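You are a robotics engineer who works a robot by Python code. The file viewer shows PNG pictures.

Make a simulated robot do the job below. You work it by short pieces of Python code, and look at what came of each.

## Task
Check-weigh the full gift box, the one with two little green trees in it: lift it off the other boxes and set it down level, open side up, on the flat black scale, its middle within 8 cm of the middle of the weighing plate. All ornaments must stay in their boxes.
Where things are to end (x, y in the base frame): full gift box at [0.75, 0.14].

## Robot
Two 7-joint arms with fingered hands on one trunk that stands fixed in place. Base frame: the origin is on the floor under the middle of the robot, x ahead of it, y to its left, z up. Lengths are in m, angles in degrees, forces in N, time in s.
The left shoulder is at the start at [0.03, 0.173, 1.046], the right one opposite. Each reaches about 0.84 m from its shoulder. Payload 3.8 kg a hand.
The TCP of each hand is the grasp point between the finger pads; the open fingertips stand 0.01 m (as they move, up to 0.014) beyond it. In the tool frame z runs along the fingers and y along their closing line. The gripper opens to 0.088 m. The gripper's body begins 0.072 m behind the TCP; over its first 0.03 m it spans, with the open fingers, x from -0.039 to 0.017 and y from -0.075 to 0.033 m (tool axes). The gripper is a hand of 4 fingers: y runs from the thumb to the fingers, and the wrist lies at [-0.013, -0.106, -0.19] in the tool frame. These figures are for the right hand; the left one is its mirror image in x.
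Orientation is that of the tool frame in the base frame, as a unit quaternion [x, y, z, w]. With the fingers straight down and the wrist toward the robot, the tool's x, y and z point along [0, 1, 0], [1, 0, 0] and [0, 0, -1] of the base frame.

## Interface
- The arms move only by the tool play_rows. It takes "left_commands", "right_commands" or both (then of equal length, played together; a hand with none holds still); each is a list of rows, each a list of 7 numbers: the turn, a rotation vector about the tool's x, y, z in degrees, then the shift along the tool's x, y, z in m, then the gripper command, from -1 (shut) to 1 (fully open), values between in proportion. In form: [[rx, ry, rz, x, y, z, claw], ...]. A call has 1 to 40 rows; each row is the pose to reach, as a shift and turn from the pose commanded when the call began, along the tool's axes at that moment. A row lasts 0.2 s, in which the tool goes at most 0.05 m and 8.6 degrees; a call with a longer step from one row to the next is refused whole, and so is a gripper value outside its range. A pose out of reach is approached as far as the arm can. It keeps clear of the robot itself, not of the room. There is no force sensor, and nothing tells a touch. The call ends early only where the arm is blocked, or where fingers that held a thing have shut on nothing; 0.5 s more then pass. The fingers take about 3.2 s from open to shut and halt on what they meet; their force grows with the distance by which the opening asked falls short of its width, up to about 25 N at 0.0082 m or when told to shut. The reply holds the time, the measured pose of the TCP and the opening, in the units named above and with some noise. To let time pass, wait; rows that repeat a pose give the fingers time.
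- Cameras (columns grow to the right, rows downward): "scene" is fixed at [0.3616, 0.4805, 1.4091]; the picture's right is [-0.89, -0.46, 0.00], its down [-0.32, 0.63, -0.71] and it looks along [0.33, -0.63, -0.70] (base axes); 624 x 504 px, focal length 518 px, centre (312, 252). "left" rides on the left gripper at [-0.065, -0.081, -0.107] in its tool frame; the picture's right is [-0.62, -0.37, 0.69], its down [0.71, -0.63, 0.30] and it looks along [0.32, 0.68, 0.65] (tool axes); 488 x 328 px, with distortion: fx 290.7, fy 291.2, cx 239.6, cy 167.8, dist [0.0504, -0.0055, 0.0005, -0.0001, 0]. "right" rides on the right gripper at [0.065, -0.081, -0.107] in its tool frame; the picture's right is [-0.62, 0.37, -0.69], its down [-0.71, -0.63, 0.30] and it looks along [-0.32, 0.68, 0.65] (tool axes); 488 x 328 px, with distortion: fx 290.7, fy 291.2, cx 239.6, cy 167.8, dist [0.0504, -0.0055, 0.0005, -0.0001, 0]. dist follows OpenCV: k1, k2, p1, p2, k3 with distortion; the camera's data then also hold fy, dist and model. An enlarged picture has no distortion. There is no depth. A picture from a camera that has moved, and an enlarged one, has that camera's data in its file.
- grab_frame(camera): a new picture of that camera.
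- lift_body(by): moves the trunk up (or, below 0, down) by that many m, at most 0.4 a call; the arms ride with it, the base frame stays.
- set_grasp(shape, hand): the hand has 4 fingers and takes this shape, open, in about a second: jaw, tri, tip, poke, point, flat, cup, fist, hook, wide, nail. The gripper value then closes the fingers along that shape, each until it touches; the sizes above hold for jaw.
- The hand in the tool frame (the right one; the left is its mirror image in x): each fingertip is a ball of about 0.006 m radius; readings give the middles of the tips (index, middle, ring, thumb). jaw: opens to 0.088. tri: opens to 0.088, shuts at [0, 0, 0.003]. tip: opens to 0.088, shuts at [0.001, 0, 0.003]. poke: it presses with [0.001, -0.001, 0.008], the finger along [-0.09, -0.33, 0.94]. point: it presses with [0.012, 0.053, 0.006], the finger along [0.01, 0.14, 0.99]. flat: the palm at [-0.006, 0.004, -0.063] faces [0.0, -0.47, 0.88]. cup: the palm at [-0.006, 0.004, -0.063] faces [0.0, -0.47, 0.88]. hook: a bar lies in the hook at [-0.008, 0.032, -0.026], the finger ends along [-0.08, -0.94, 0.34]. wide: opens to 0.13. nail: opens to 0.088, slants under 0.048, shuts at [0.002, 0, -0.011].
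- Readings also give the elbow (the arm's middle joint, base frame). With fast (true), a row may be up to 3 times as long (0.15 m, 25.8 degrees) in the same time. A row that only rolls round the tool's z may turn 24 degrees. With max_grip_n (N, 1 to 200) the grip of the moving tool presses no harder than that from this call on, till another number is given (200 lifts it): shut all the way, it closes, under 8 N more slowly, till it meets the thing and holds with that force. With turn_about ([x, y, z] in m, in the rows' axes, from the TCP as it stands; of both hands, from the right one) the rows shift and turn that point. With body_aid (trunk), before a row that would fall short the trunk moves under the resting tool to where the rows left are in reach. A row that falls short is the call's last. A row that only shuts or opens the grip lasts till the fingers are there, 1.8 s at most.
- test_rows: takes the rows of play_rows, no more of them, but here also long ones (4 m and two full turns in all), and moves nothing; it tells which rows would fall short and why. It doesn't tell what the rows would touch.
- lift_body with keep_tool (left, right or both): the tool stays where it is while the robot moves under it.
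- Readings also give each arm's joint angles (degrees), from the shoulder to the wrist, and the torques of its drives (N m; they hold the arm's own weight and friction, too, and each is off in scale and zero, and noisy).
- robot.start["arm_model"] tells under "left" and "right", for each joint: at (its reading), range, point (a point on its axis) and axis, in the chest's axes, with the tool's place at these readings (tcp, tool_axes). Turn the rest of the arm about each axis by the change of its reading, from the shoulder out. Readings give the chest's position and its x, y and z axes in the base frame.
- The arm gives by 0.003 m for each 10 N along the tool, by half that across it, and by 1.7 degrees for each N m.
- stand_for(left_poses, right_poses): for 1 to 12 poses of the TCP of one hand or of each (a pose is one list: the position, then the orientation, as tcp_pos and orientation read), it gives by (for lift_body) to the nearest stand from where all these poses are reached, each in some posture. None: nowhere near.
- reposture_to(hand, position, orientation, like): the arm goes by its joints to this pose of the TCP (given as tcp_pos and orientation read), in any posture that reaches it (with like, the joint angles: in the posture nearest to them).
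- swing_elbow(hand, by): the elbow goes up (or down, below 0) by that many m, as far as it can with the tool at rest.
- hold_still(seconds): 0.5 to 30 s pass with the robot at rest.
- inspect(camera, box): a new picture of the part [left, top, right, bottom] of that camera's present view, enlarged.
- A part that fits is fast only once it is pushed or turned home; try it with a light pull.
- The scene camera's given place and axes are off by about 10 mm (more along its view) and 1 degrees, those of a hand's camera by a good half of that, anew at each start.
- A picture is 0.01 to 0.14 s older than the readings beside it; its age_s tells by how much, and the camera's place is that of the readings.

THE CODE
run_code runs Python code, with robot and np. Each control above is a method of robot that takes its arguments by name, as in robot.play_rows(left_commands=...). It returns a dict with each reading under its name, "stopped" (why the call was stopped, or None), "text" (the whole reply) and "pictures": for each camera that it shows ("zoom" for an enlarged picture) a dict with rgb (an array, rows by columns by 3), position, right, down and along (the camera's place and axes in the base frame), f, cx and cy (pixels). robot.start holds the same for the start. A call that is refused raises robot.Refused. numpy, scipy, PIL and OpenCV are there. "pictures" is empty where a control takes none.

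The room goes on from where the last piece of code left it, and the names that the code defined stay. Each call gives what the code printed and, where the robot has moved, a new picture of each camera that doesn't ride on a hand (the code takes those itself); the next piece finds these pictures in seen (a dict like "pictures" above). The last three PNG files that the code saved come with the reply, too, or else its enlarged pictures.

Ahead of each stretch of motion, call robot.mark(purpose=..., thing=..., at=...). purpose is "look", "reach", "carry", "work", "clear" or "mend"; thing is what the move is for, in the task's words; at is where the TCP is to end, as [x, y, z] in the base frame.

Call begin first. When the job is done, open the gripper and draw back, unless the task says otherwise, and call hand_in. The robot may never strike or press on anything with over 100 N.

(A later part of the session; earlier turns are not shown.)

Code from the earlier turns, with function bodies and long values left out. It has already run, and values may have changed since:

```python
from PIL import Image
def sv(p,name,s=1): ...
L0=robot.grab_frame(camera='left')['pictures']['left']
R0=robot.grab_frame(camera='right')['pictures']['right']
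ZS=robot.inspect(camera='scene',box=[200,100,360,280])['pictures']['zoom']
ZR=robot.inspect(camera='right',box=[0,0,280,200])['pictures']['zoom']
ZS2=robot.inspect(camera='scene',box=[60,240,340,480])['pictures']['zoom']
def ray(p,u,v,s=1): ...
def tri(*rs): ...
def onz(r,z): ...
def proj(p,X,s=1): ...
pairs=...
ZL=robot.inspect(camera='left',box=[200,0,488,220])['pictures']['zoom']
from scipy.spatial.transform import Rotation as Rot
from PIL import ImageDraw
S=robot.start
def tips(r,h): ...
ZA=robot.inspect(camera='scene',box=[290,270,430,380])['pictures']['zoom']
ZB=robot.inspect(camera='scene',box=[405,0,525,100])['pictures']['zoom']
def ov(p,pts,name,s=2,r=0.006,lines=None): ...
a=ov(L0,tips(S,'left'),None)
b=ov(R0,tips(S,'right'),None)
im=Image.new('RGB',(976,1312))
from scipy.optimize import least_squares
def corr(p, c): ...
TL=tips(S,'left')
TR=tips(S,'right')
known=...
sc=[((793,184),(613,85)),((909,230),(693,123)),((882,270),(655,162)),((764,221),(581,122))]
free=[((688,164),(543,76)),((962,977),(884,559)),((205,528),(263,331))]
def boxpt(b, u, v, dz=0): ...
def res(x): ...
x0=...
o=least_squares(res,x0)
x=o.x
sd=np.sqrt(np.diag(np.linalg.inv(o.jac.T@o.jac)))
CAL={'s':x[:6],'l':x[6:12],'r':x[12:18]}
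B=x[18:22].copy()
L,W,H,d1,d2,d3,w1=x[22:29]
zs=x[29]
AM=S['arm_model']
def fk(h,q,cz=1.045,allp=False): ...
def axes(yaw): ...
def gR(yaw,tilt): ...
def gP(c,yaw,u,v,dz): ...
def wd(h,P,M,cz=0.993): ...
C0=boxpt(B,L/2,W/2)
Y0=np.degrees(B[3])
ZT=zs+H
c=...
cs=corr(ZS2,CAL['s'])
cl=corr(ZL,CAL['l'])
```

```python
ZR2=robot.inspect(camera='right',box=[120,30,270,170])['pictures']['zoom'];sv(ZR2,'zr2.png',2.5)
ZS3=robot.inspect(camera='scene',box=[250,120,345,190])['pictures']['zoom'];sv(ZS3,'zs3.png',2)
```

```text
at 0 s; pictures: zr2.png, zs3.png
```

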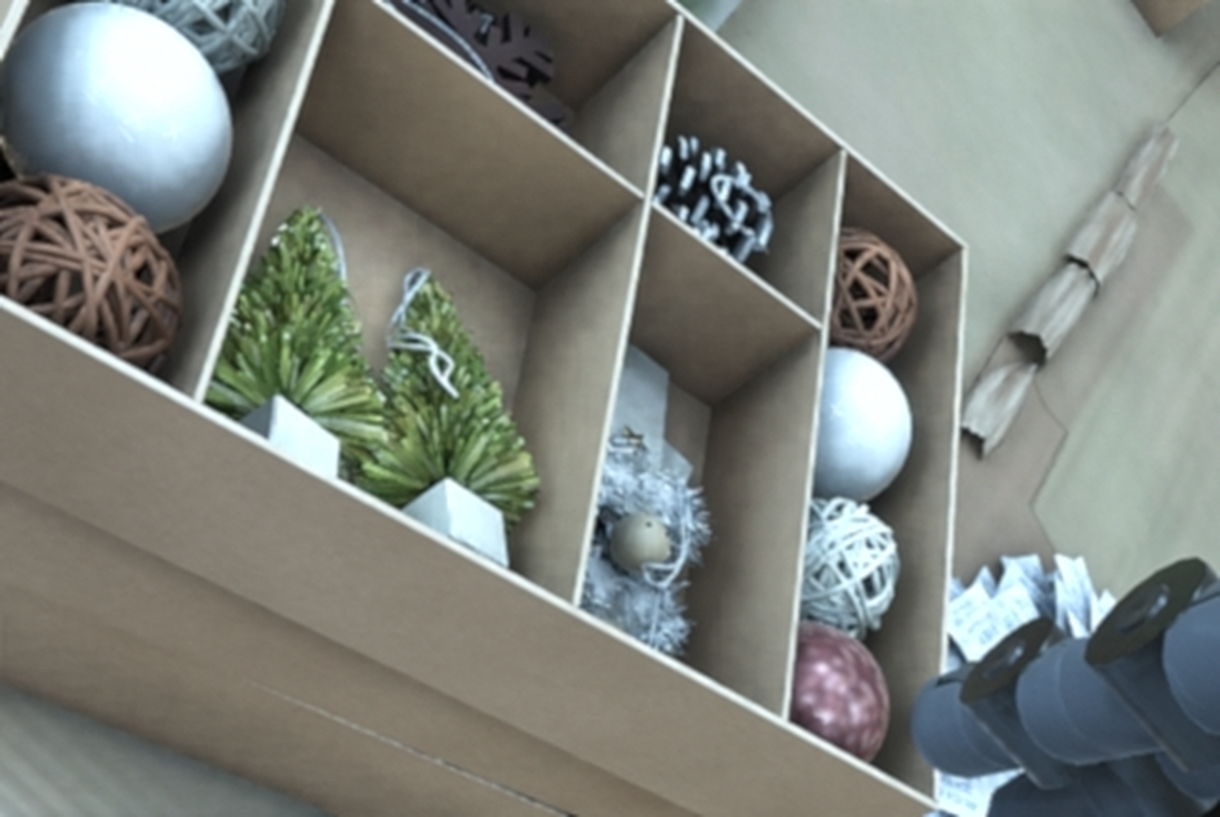

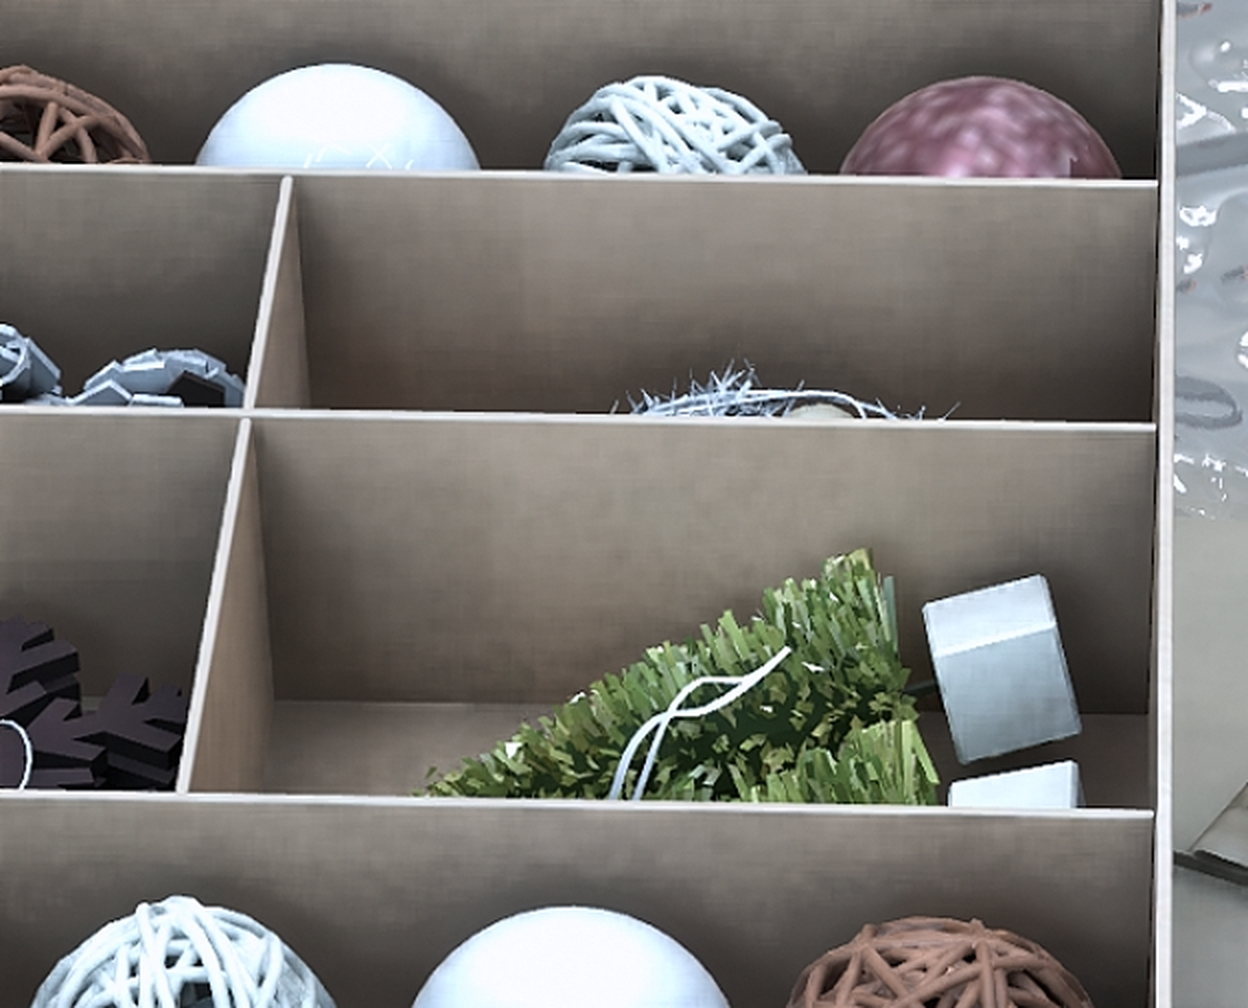

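```python
TILT=45;VG=0.103;DG=-0.014
Pg=gP(C0,Y0,d2,VG,DG);Mg=gR(Y0,TILT)
def pose(P,M): return [*map(float,P),*map(float,Rot.from_matrix(M).as_quat())]
for c,y in (((.725,.125),38),((.73,.128),42),((.735,.13),45),((.72,.12),33)):
    Pd=gP([*c,ZT],y,d2,VG,DG-.003);Md=gR(y,TILT)
    print(c,y,round(wd('right',Pd,Md),3),robot.stand_for(right_poses=[pose(Pg,Mg),pose(Pd,Md)])['text'])
def rows(P0,M0,way):
    return [[*map(float,np.degrees(Rot.from_matrix(M0.T@M).as_rotvec())),*map(float,M0.T@(P-P0)),float(g)] for P,M,g in way]
def cur(r,h): return np.array(r[h+'_tcp_pos']),Rot.from_quat(r[h+'_orientation']).as_matrix()
P0,M0=cur(S,'right')
Pd=gP([.725,.125,ZT],38,d2,VG,DG);Md=gR(38,TILT)
up=np.array([0,0,1.])
way=[(Pg-0.03*Mg[:,2]+0.035*up,Mg,0),(Pg,Mg,0),(Pg+.04*up,Mg,0),(Pd+.12*up,Md,0),(Pd,Md,0)]
print(Pg,Pd);print(robot.test_rows(right_commands=rows(P0,M0,way))['text'])
```

```text
(0.725, 0.125) 38 0.613 by: None
(0.73, 0.128) 42 0.615 by: None
(0.735, 0.13) 45 0.618 by: None
(0.72, 0.12) 33 0.613 by: None
[ 0.8079 -0.2571  0.8053] [0.7303 0.1114 0.7124]
right hand would fall short: row 5 (row 5: joint 2 at its end (1 is at the shoulder); short by 0.01 m and 0.0 degrees; the last pose is in reach with the trunk moved by -0.05 m; with body_aid the robot looks for a place from which the rows are in reach)
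right fingertips at the last pose, as now bent (base frame): [[0.765, 0.075, 0.715], [0.758, 0.069, 0.704], [0.749, 0.061, 0.697], [0.701, 0.151, 0.712]]
at 0 s; pictures: scene
```

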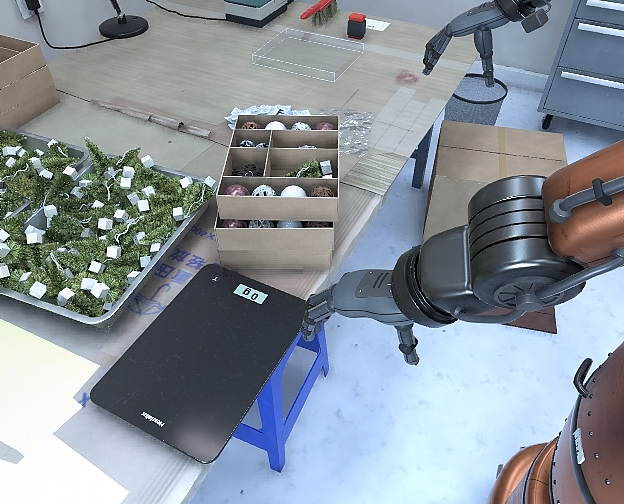

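```python
dz=0.052*up
for c,y in (((.725,.125),38),((.73,.128),42),((.735,.13),45),((.72,.12),33),((.715,.115),30)):
  for ex in (0.003,0.015):
    Pd=gP([*c,ZT],y,d2,VG,DG-ex);Md=gR(y,TILT)
    way=[(Pg-0.03*Mg[:,2]+0.035*up+dz,Mg,0),(Pg+dz,Mg,0),(Pg+.04*up+dz,Mg,0),(Pd+.11*up+dz,Md,0),(Pd+dz,Md,0)]
    print(c,y,ex,robot.test_rows(right_commands=rows(P0,M0,way))['text'].split('\n')[0])
print(robot.stand_for(right_poses=[pose(Pg,Mg)])['text'])
def ik(h,P,M,q0,cz=.993):
    rg=np.array(AM[h]['range'])
    def f(q):
        p,m=fk(h,q,cz);return np.r_[(p-P)*1000,np.degrees(Rot.from_matrix(M.T@m).as_rotvec())*3,(q-q0)*.01]
    o=least_squares(f,np.clip(q0,rg[:,0]+.1,rg[:,1]-.1),bounds=(rg[:,0],rg[:,1]));return o.x,np.abs(o.fun[:6]).max()
from scipy.spatial.transform import Slerp
def sl(Ma,Mb,s): return Ma@Rot.from_rotvec(Rot.from_matrix(Ma.T@Mb).as_rotvec()*s).as_matrix()
q=np.array(AM['right']['at']);Pa,Ma=P0-dz,M0
Pd=gP([.725,.125,ZT],38,d2,VG,DG);Md=gR(38,TILT)
for Pb,Mb in ((Pg+.05*up,Mg),(Pg,Mg),(Pd+.11*up,Md),(Pd,Md)):
    for s in np.linspace(.1,1,10): q,e=ik('right',Pa+(Pb-Pa)*s,sl(Ma,Mb,s),q)
    print(q.round(1),round(e,2),fk('right',q,.993,True)[2][3]);Pa,Ma=Pb,Mb
```

```text
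(0.725, 0.125) 38 0.003 every row is in reach
(0.725, 0.125) 38 0.015 every row is in reach
(0.73, 0.128) 42 0.003 every row is in reach
(0.73, 0.128) 42 0.015 every row is in reach
(0.735, 0.13) 45 0.003 every row is in reach
(0.735, 0.13) 45 0.015 every row is in reach
(0.72, 0.12) 33 0.003 every row is in reach
(0.72, 0.12) 33 0.015 every row is in reach
(0.715, 0.115) 30 0.003 every row is in reach
(0.715, 0.115) 30 0.015 every row is in reach
by: None
[-12.2  79.5 -60.3  41.1  32.2  16.9  69.1] 0.0 [ 0.3492 -0.1521  1.0455]
[ -9.7  84.8 -60.7  38.6  32.9  13.7  71.2] 0.0 [ 0.353  -0.1548  1.0127]
[-48.6  99.  -76.5  48.5  36.5  22.9  95.4] 0.0 [0.2654 0.0487 1.0123]
[-40.  113.1 -85.9  34.8  36.   22.6 110.7] 0.0 [0.2787 0.024  0.928 ]
at 0 s; pictures: scene
```

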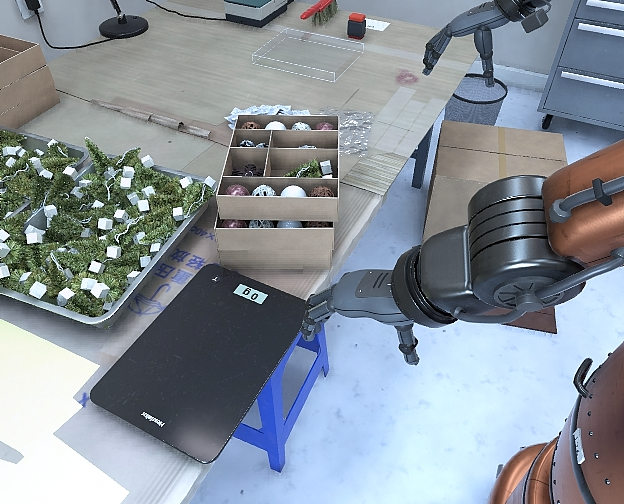

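```python
eu,ev=axes(Y0)
Ppre=Pg+0.058*up-0.02*ev
robot.mark(purpose='reach',thing='full gift box',at=[float(v) for v in Ppre])
r=robot.lift_body(by=-0.05);print(r['text'])
def ss(s): return s*s*(3-2*s)
PR,MR=cur(r,'right');PL,ML=cur(r,'left')
PLt=np.array([.43,.33,PL[2]+.02]);MLt=Rot.from_euler('z',-30,degrees=True).as_matrix()@ML
N=15;GO=-0.27
wr=[(PR+(Ppre-PR)*ss(i/N)+up*0.015*np.sin(np.pi*ss(i/N)),sl(MR,Mg,ss(i/N)),1+(GO-1)*min(1,i/12)) for i in range(1,N+1)]
wl=[(PL+(PLt-PL)*ss(i/N),sl(ML,MLt,ss(i/N)),1) for i in range(1,N+1)]
t=robot.test_rows(right_commands=rows(PR,MR,wr),left_commands=rows(PL,ML,wl))['text'];print(t)
if t.startswith('every row'):
    r=robot.play_rows(right_commands=rows(PR,MR,wr),left_commands=rows(PL,ML,wl));print(r['text'])
    print(Ppre,Rot.from_matrix(Mg).as_quat())
    R1=robot.grab_frame(camera='right')['pictures']['right']
    ZS4=robot.inspect(camera='scene',box=[210,70,380,230])['pictures']['zoom']
    L1=robot.grab_frame(camera='left')['pictures']['left'];sv(L1,'l1.png',2)
    def blines(b):
        f=lambda *a:boxpt(b,*a)
        return [(f(u,0),f(u,W)) for u in (0,d1,d2,d3,L)]+[(f(0,v),f(L,v)) for v in (0,W)]+[(f(d1,w1),f(d3,w1))]
    ov(corr(R1,CAL['r']),tips(r,'right'),'r1.png',2.5,lines=blines(B));ov(corr(ZS4,CAL['s']),tips(r,'right'),'s4.png',2,lines=blines(B))
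```

```text
time_s: 1.2
left_tcp_pos: [0.4579, 0.1864, 0.9157]
left_orientation: [0.707, 0.707, 0.001, 0.001]
left_opening: 0.0877
left_shape: jaw
left_fingertips: [[-0.005, 0.0484, 0.0011], [0.0089, 0.05, 0.0031], [0.0231, 0.0501, 0.0002], [-0.0002, -0.0503, 0.0012]]
left_joint angles: [-57.5, 21.6, -63.6, 126.7, 21.7, 5.2, -25.4]
left_joint torques: [-2.87, -3.82, 0.24, -4.43, 0.13, -0.51, -0.02]
left_elbow: [0.1289, 0.1847, 1.3023]
right_tcp_pos: [0.5155, -0.3083, 0.9617]
right_orientation: [0.707, 0.707, 0.0, -0.001]
right_opening: 0.0875
right_shape: jaw
right_fingertips: [[0.0053, 0.0493, 0.002], [-0.0091, 0.0503, 0.003], [-0.0235, 0.05, -0.0004], [-0.0004, -0.05, 0.0007]]
right_joint angles: [-0.4, 13.9, -15.4, 104.3, -10.2, 21.8, -11.9]
right_joint torques: [-3.04, -10.95, 2.5, -6.09, 0.06, -0.65, 0.13]
right_elbow: [0.1388, -0.286, 1.2808]
trunk travel left (down, up): [-0.003, 0.587]
chest position: [0.0002, -0.0006, 0.9957]
chest axes: [[1.0, 0.0, -0.0003], [0.0, 1.0, 0.0], [0.0003, 0.0, 1.0]]
every row is in reach
left fingertips at the last pose, as now bent (base frame): [[0.471, 0.301, 0.935], [0.479, 0.313, 0.934], [0.486, 0.325, 0.937], [0.388, 0.355, 0.936]]
right fingertips at the last pose, as now bent (base frame): [[0.815, -0.309, 0.866], [0.808, -0.313, 0.856], [0.797, -0.319, 0.848], [0.769, -0.221, 0.863]]
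time_s: 5.3
left_tcp_pos: [0.4321, 0.3293, 0.9366]
left_orientation: [0.865, 0.501, -0.002, 0.0]
left_opening: 0.0877
left_shape: jaw
left_fingertips: [[-0.005, 0.0484, 0.0011], [0.0089, 0.05, 0.0031], [0.0231, 0.0501, 0.0002], [-0.0002, -0.0503, 0.0012]]
left_joint angles: [-4.2, 9.3, -34.6, 111.8, 34.5, 37.4, -87.7]
left_joint torques: [-2.93, -6.44, 1.41, -4.71, 0.34, 0.05, 0.0]
left_elbow: [0.1112, 0.2939, 1.2842]
right_tcp_pos: [0.7912, -0.2663, 0.8642]
right_orientation: [0.901, 0.205, 0.374, -0.082]
right_opening: 0.0323
right_shape: jaw
right_fingertips: [[0.005, 0.022, 0.0033], [-0.0092, 0.022, 0.0028], [-0.0218, 0.0219, 0.0003], [0.0005, -0.0228, 0.0027]]
right_joint angles: [-14.7, 73.5, -55.0, 52.5, 33.9, 10.5, 60.2]
right_joint torques: [-5.32, -21.49, -4.24, -5.89, -0.07, -0.77, 0.1]
right_elbow: [0.3431, -0.1503, 1.0799]
left joints allow a turn about the tool's z of: [150.0, -20.0]
right joints allow a turn about the tool's z of: [20.0, -90.0]
trunk travel left (down, up): [-0.003, 0.587]
chest position: [0.0002, -0.0006, 0.9956]
chest axes: [[1.0, 0.0, -0.0003], [0.0, 1.0, 0.0], [0.0003, 0.0, 1.0]]
[ 0.7898 -0.2656  0.8633] [ 0.9015  0.2022  0.3734 -0.0837]
at 5 s; pictures: scene, l1.png, r1.png, s4.png
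```

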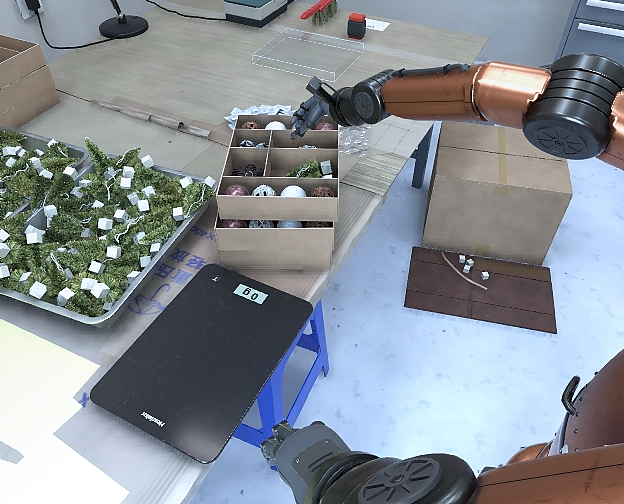

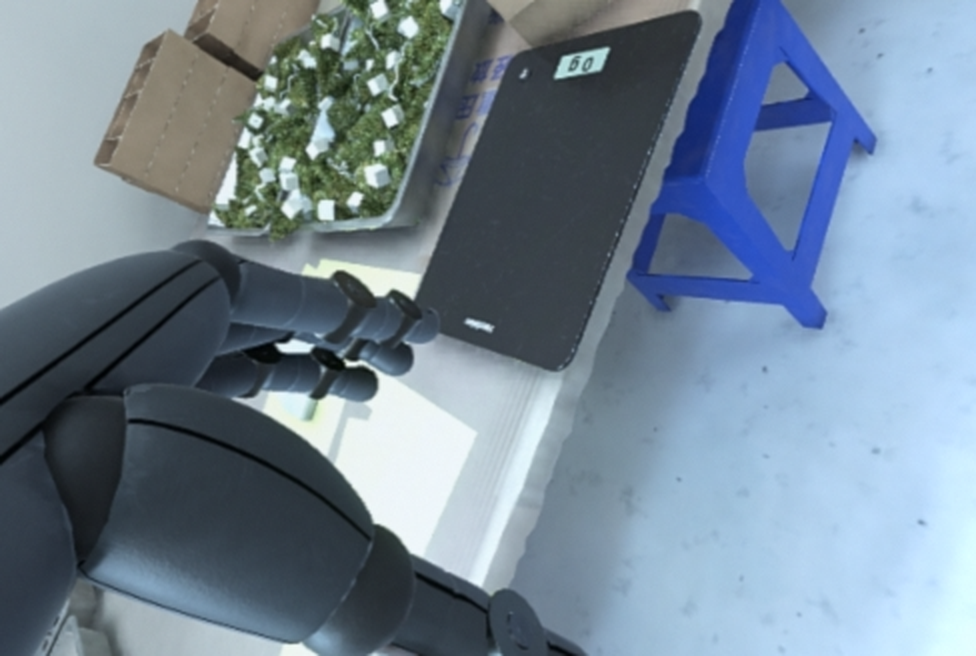

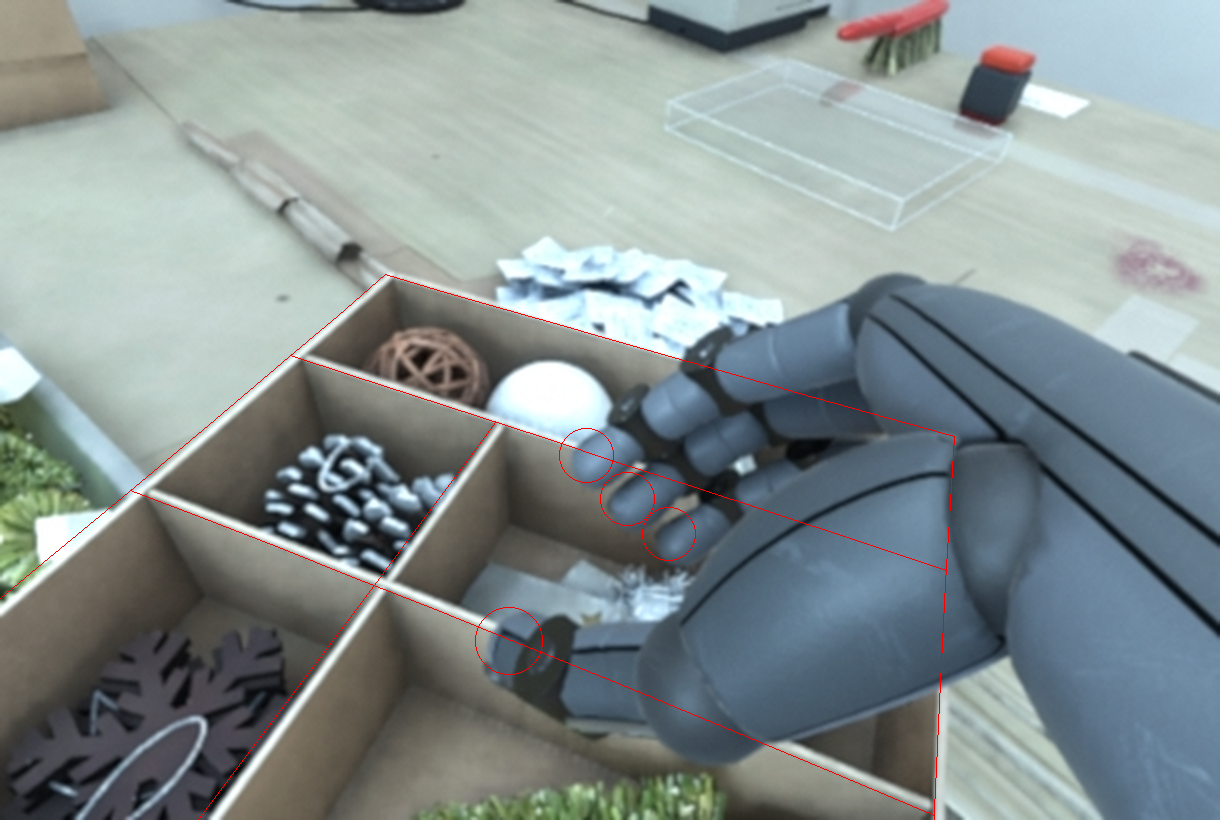

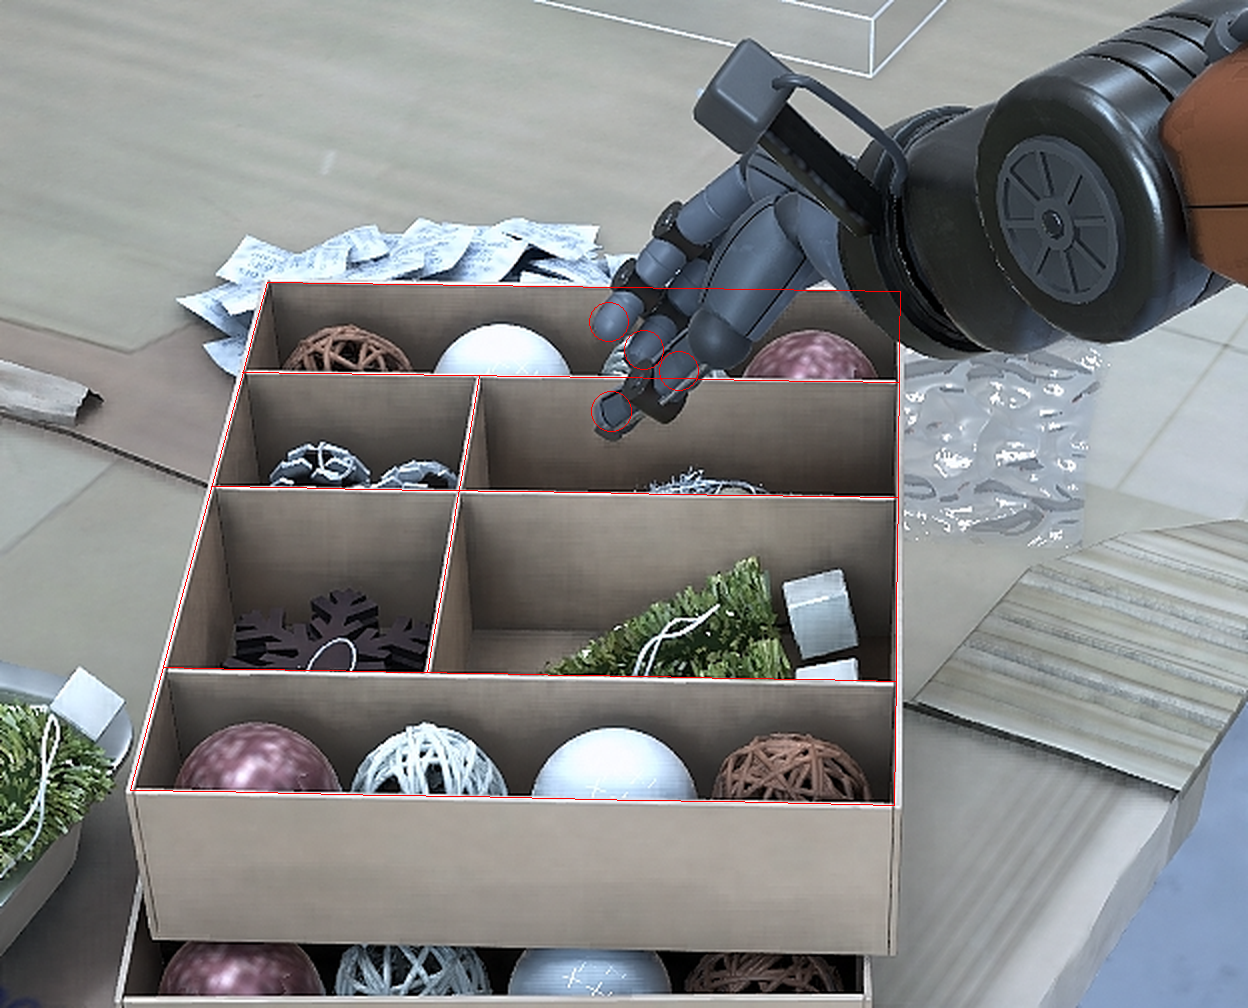

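```python
robot.mark(purpose='reach',thing='full gift box',at=[float(v) for v in Pg])
Pc=Ppre+np.array([.0007,-.0004,.0004]);Mc=Mg
N=6
wr=[(Pc+(Pg-Pc)*ss(i/N),Mg,GO+(-0.45-GO)*i/N) for i in range(1,N+1)]
r=robot.play_rows(right_commands=rows(Pc,Mc,wr));Pc=Pg.copy()
def show(r):
    print(r['stopped']);print('\n'.join(l for l in r['text'].split('\n') if not l.startswith('left') and not l.startswith('chest a')))
show(r);print(Pg)
R2=robot.grab_frame(camera='right')['pictures']['right']
ZS5=robot.inspect(camera='scene',box=[250,100,360,190])['pictures']['zoom']
ov(corr(R2,CAL['r']),tips(r,'right'),'r1.png',2.5,lines=blines(B)[2:5]);ov(corr(ZS5,CAL['s']),tips(r,'right'),'s4.png',2,lines=blines(B))
```

```text
None
time_s: 7.0
right_tcp_pos: [0.8069, -0.2584, 0.8068]
right_orientation: [0.901, 0.205, 0.374, -0.082]
right_opening: 0.0249
right_shape: jaw
right_fingertips: [[0.0052, 0.0174, 0.004], [-0.0085, 0.0179, 0.0031], [-0.023, 0.0183, 0.0002], [0.0002, -0.0193, 0.0024]]
right_joint angles: [-10.1, 84.7, -60.8, 39.9, 35.6, 12.8, 68.4]
right_joint torques: [-4.92, -20.65, -4.27, -4.38, -0.05, -0.41, 0.13]
right_elbow: [0.3539, -0.1539, 1.0185]
right joints allow a turn about the tool's z of: [10.0, -80.0]
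trunk travel left (down, up): [-0.003, 0.587]
chest position: [0.0001, -0.0004, 0.9956]
[ 0.8079 -0.2571  0.8053]
at 7 s; pictures: scene, r1.png, s4.png
```

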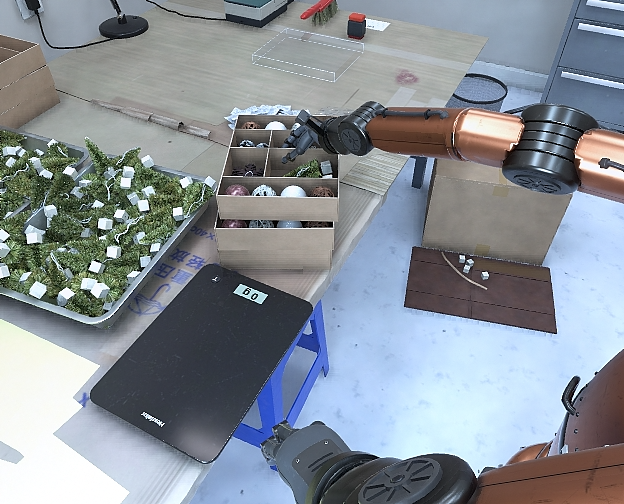

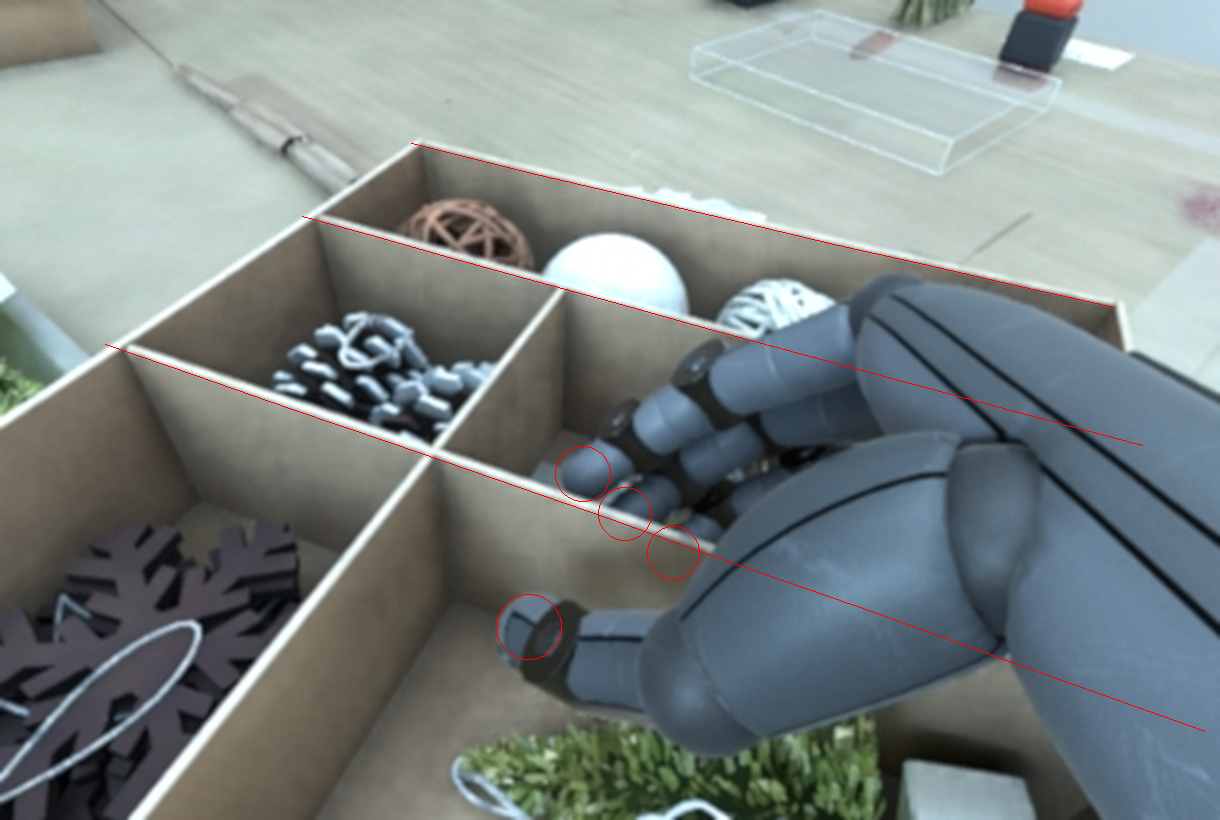

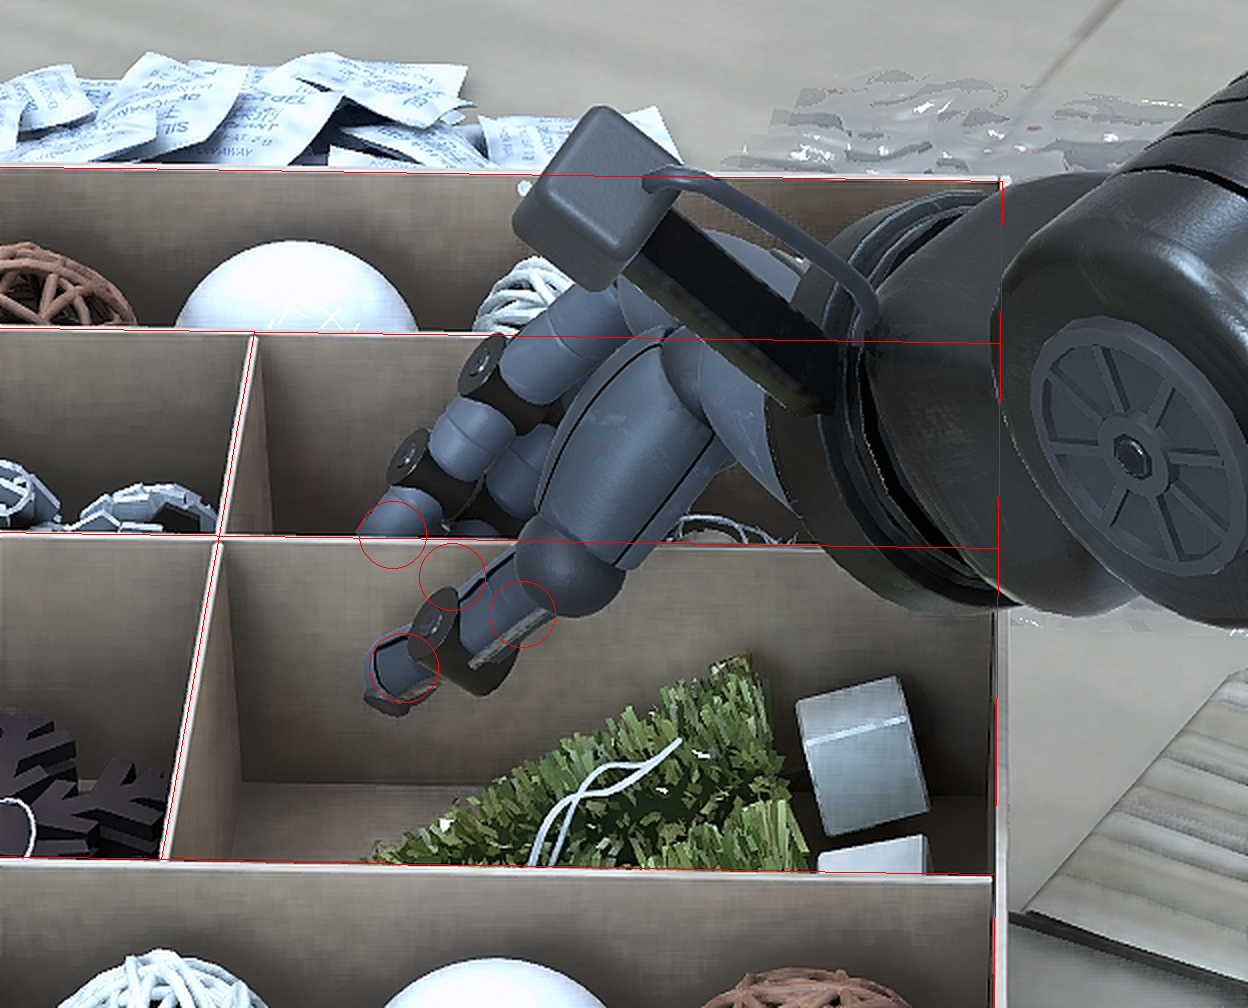

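```python
Pn=Pc+0.002*Mg[:,2]
r=robot.play_rows(right_commands=rows(Pc,Mc,[(Pn,Mg,-.6),(Pn,Mg,-1)]));Pc=Pn
show(r)
g=robot.grab_frame(camera='right');R3=g['pictures']['right'];rG=r
ZS6=robot.inspect(camera='scene',box=[200,90,380,280])['pictures']['zoom']
ov(corr(R3,CAL['r']),tips(r,'right'),'r1.png',2.5,lines=blines(B)[2:5]);ov(corr(ZS6,CAL['s']),tips(r,'right'),'s4.png',2,lines=blines(B))
```

```text
None
time_s: 8.4
right_tcp_pos: [0.8073, -0.2581, 0.8054]
right_orientation: [0.901, 0.205, 0.374, -0.081]
right_opening: 0.0092
right_shape: jaw
right_fingertips: [[0.0064, 0.0059, 0.0015], [-0.0093, 0.0064, 0.0015], [-0.0226, 0.0083, 0.0019], [0.002, -0.0018, -0.0014]]
right_joint angles: [-9.9, 85.3, -61.8, 38.9, 35.5, 13.4, 69.3]
right_joint torques: [-5.28, -19.22, -3.89, -3.52, -0.02, -0.36, 0.17]
right_elbow: [0.3537, -0.1557, 1.0146]
right joints allow a turn about the tool's z of: [10.0, -80.0]
trunk travel left (down, up): [-0.003, 0.587]
chest position: [-0.0001, -0.0005, 0.9956]
at 9 s; pictures: scene, r1.png, s4.png
```

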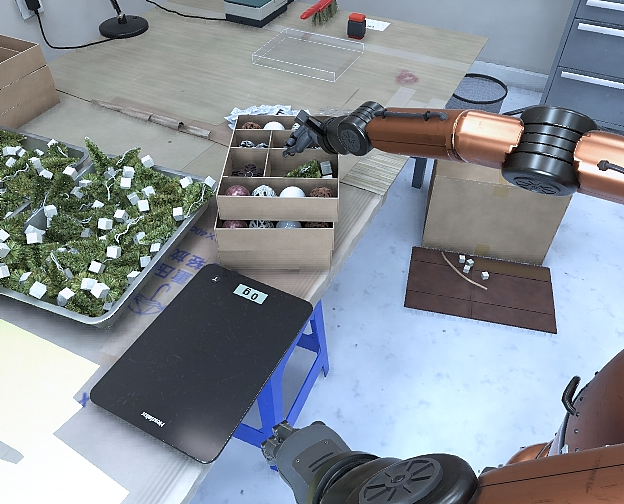

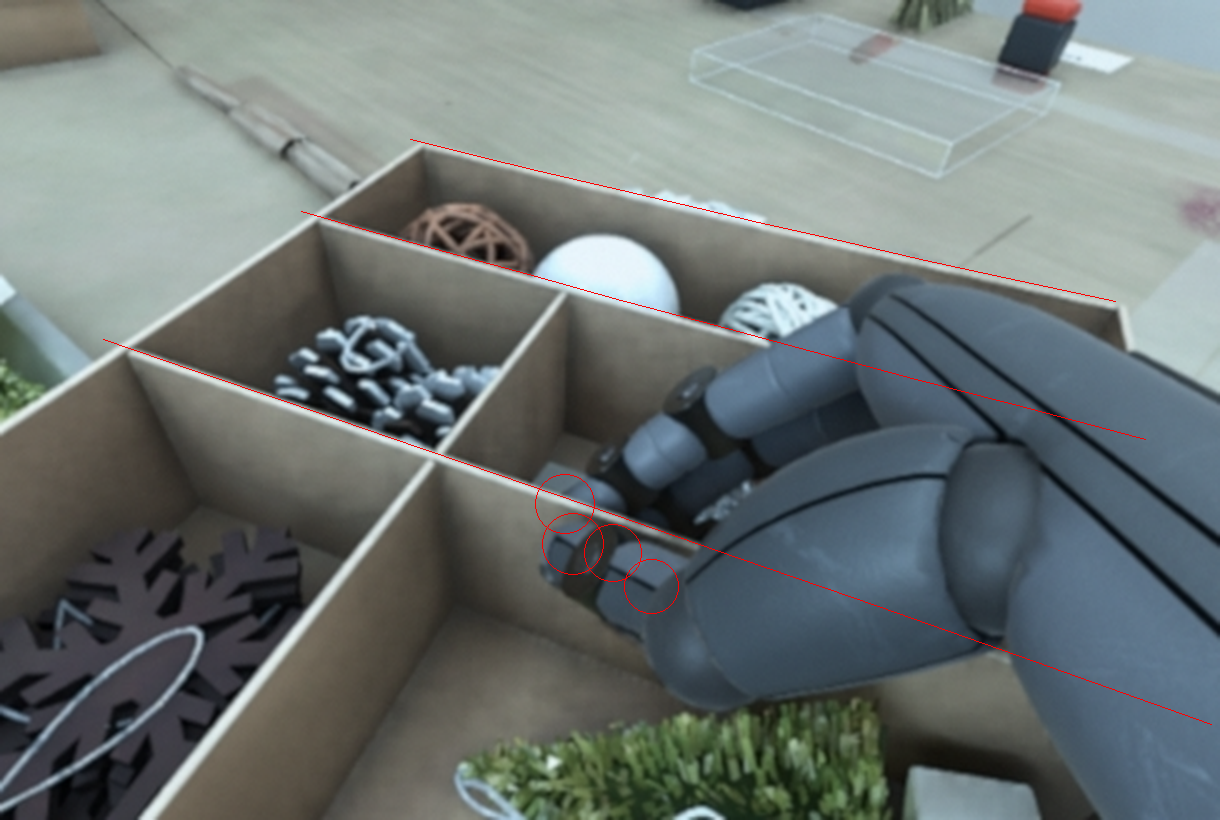

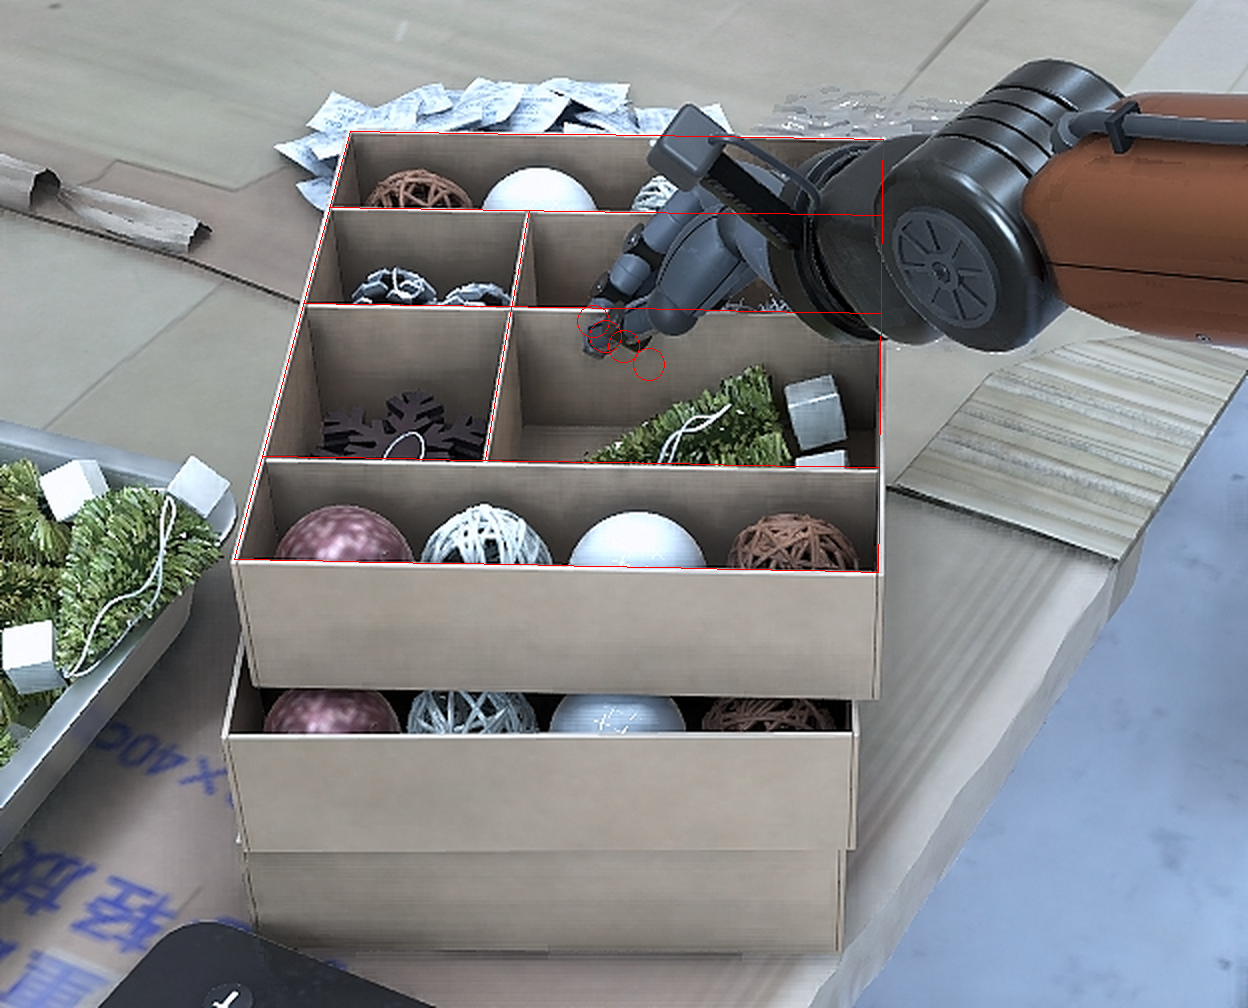

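```python
g=robot.inspect(camera='right',box=[190,160,310,260]);print(g['text']);sv(g['pictures']['zoom'],'a.png',2)
g=robot.inspect(camera='scene',box=[260,120,330,176]);sv(g['pictures']['zoom'],'b.png',1.5)
```

```text
3.30 times; it has an f, cx and cy of its own
at 9 s; pictures: a.png, b.png
```

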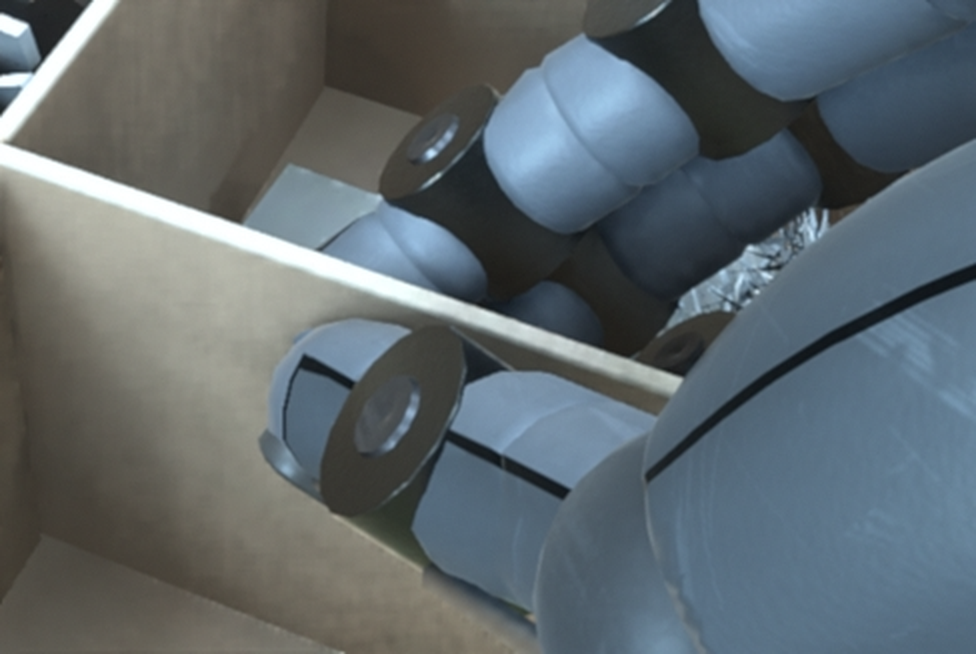

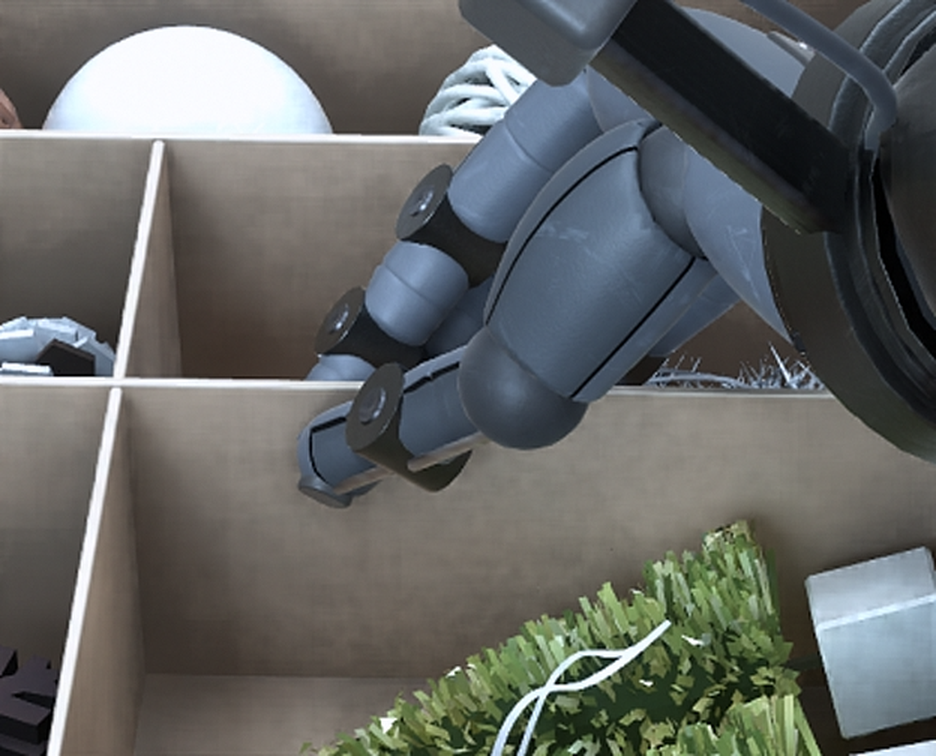

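```python
Pd=gP([.728,.127,ZT],40,d2,VG,DG)
robot.mark(purpose='carry',thing='full gift box',at=[float(v) for v in Pd])
N=6;Pn=Pc+0.028*up
r=robot.play_rows(right_commands=rows(Pc,Mc,[(Pc+(Pn-Pc)*ss(i/N),Mg,-1) for i in range(1,N+1)]));Pc=Pn
show(r)
R4=robot.grab_frame(camera='right')['pictures']['right']
ZS7=robot.inspect(camera='scene',box=[200,80,380,270])['pictures']['zoom']
B2=B.copy();B2[:3]+=np.array(r['right_tcp_pos'])-rG['right_tcp_pos']
ov(corr(R4,CAL['r']),tips(r,'right'),'r1.png',2.5,lines=blines(B2)[2:5]);ov(corr(ZS7,CAL['s']),tips(r,'right'),'s4.png',2,lines=blines(B2))
```

```text
None
time_s: 10.2
right_tcp_pos: [0.8098, -0.2568, 0.8316]
right_orientation: [0.901, 0.204, 0.374, -0.083]
right_opening: 0.0036
right_shape: jaw
right_fingertips: [[0.0048, 0.0065, 0.003], [-0.0087, 0.0063, 0.0022], [-0.023, 0.0073, 0.0014], [0.0009, -0.0028, -0.0002]]
right_joint angles: [-11.2, 82.3, -61.2, 40.2, 35.0, 15.0, 68.1]
right_joint torques: [-5.43, -22.81, -5.35, -6.14, 0.03, -0.96, 0.32]
right_elbow: [0.3495, -0.1514, 1.03]
right joints allow a turn about the tool's z of: [10.0, -50.0]
trunk travel left (down, up): [-0.003, 0.587]
chest position: [0.0004, -0.0005, 0.9956]
at 10 s; pictures: scene, r1.png, s4.png
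```

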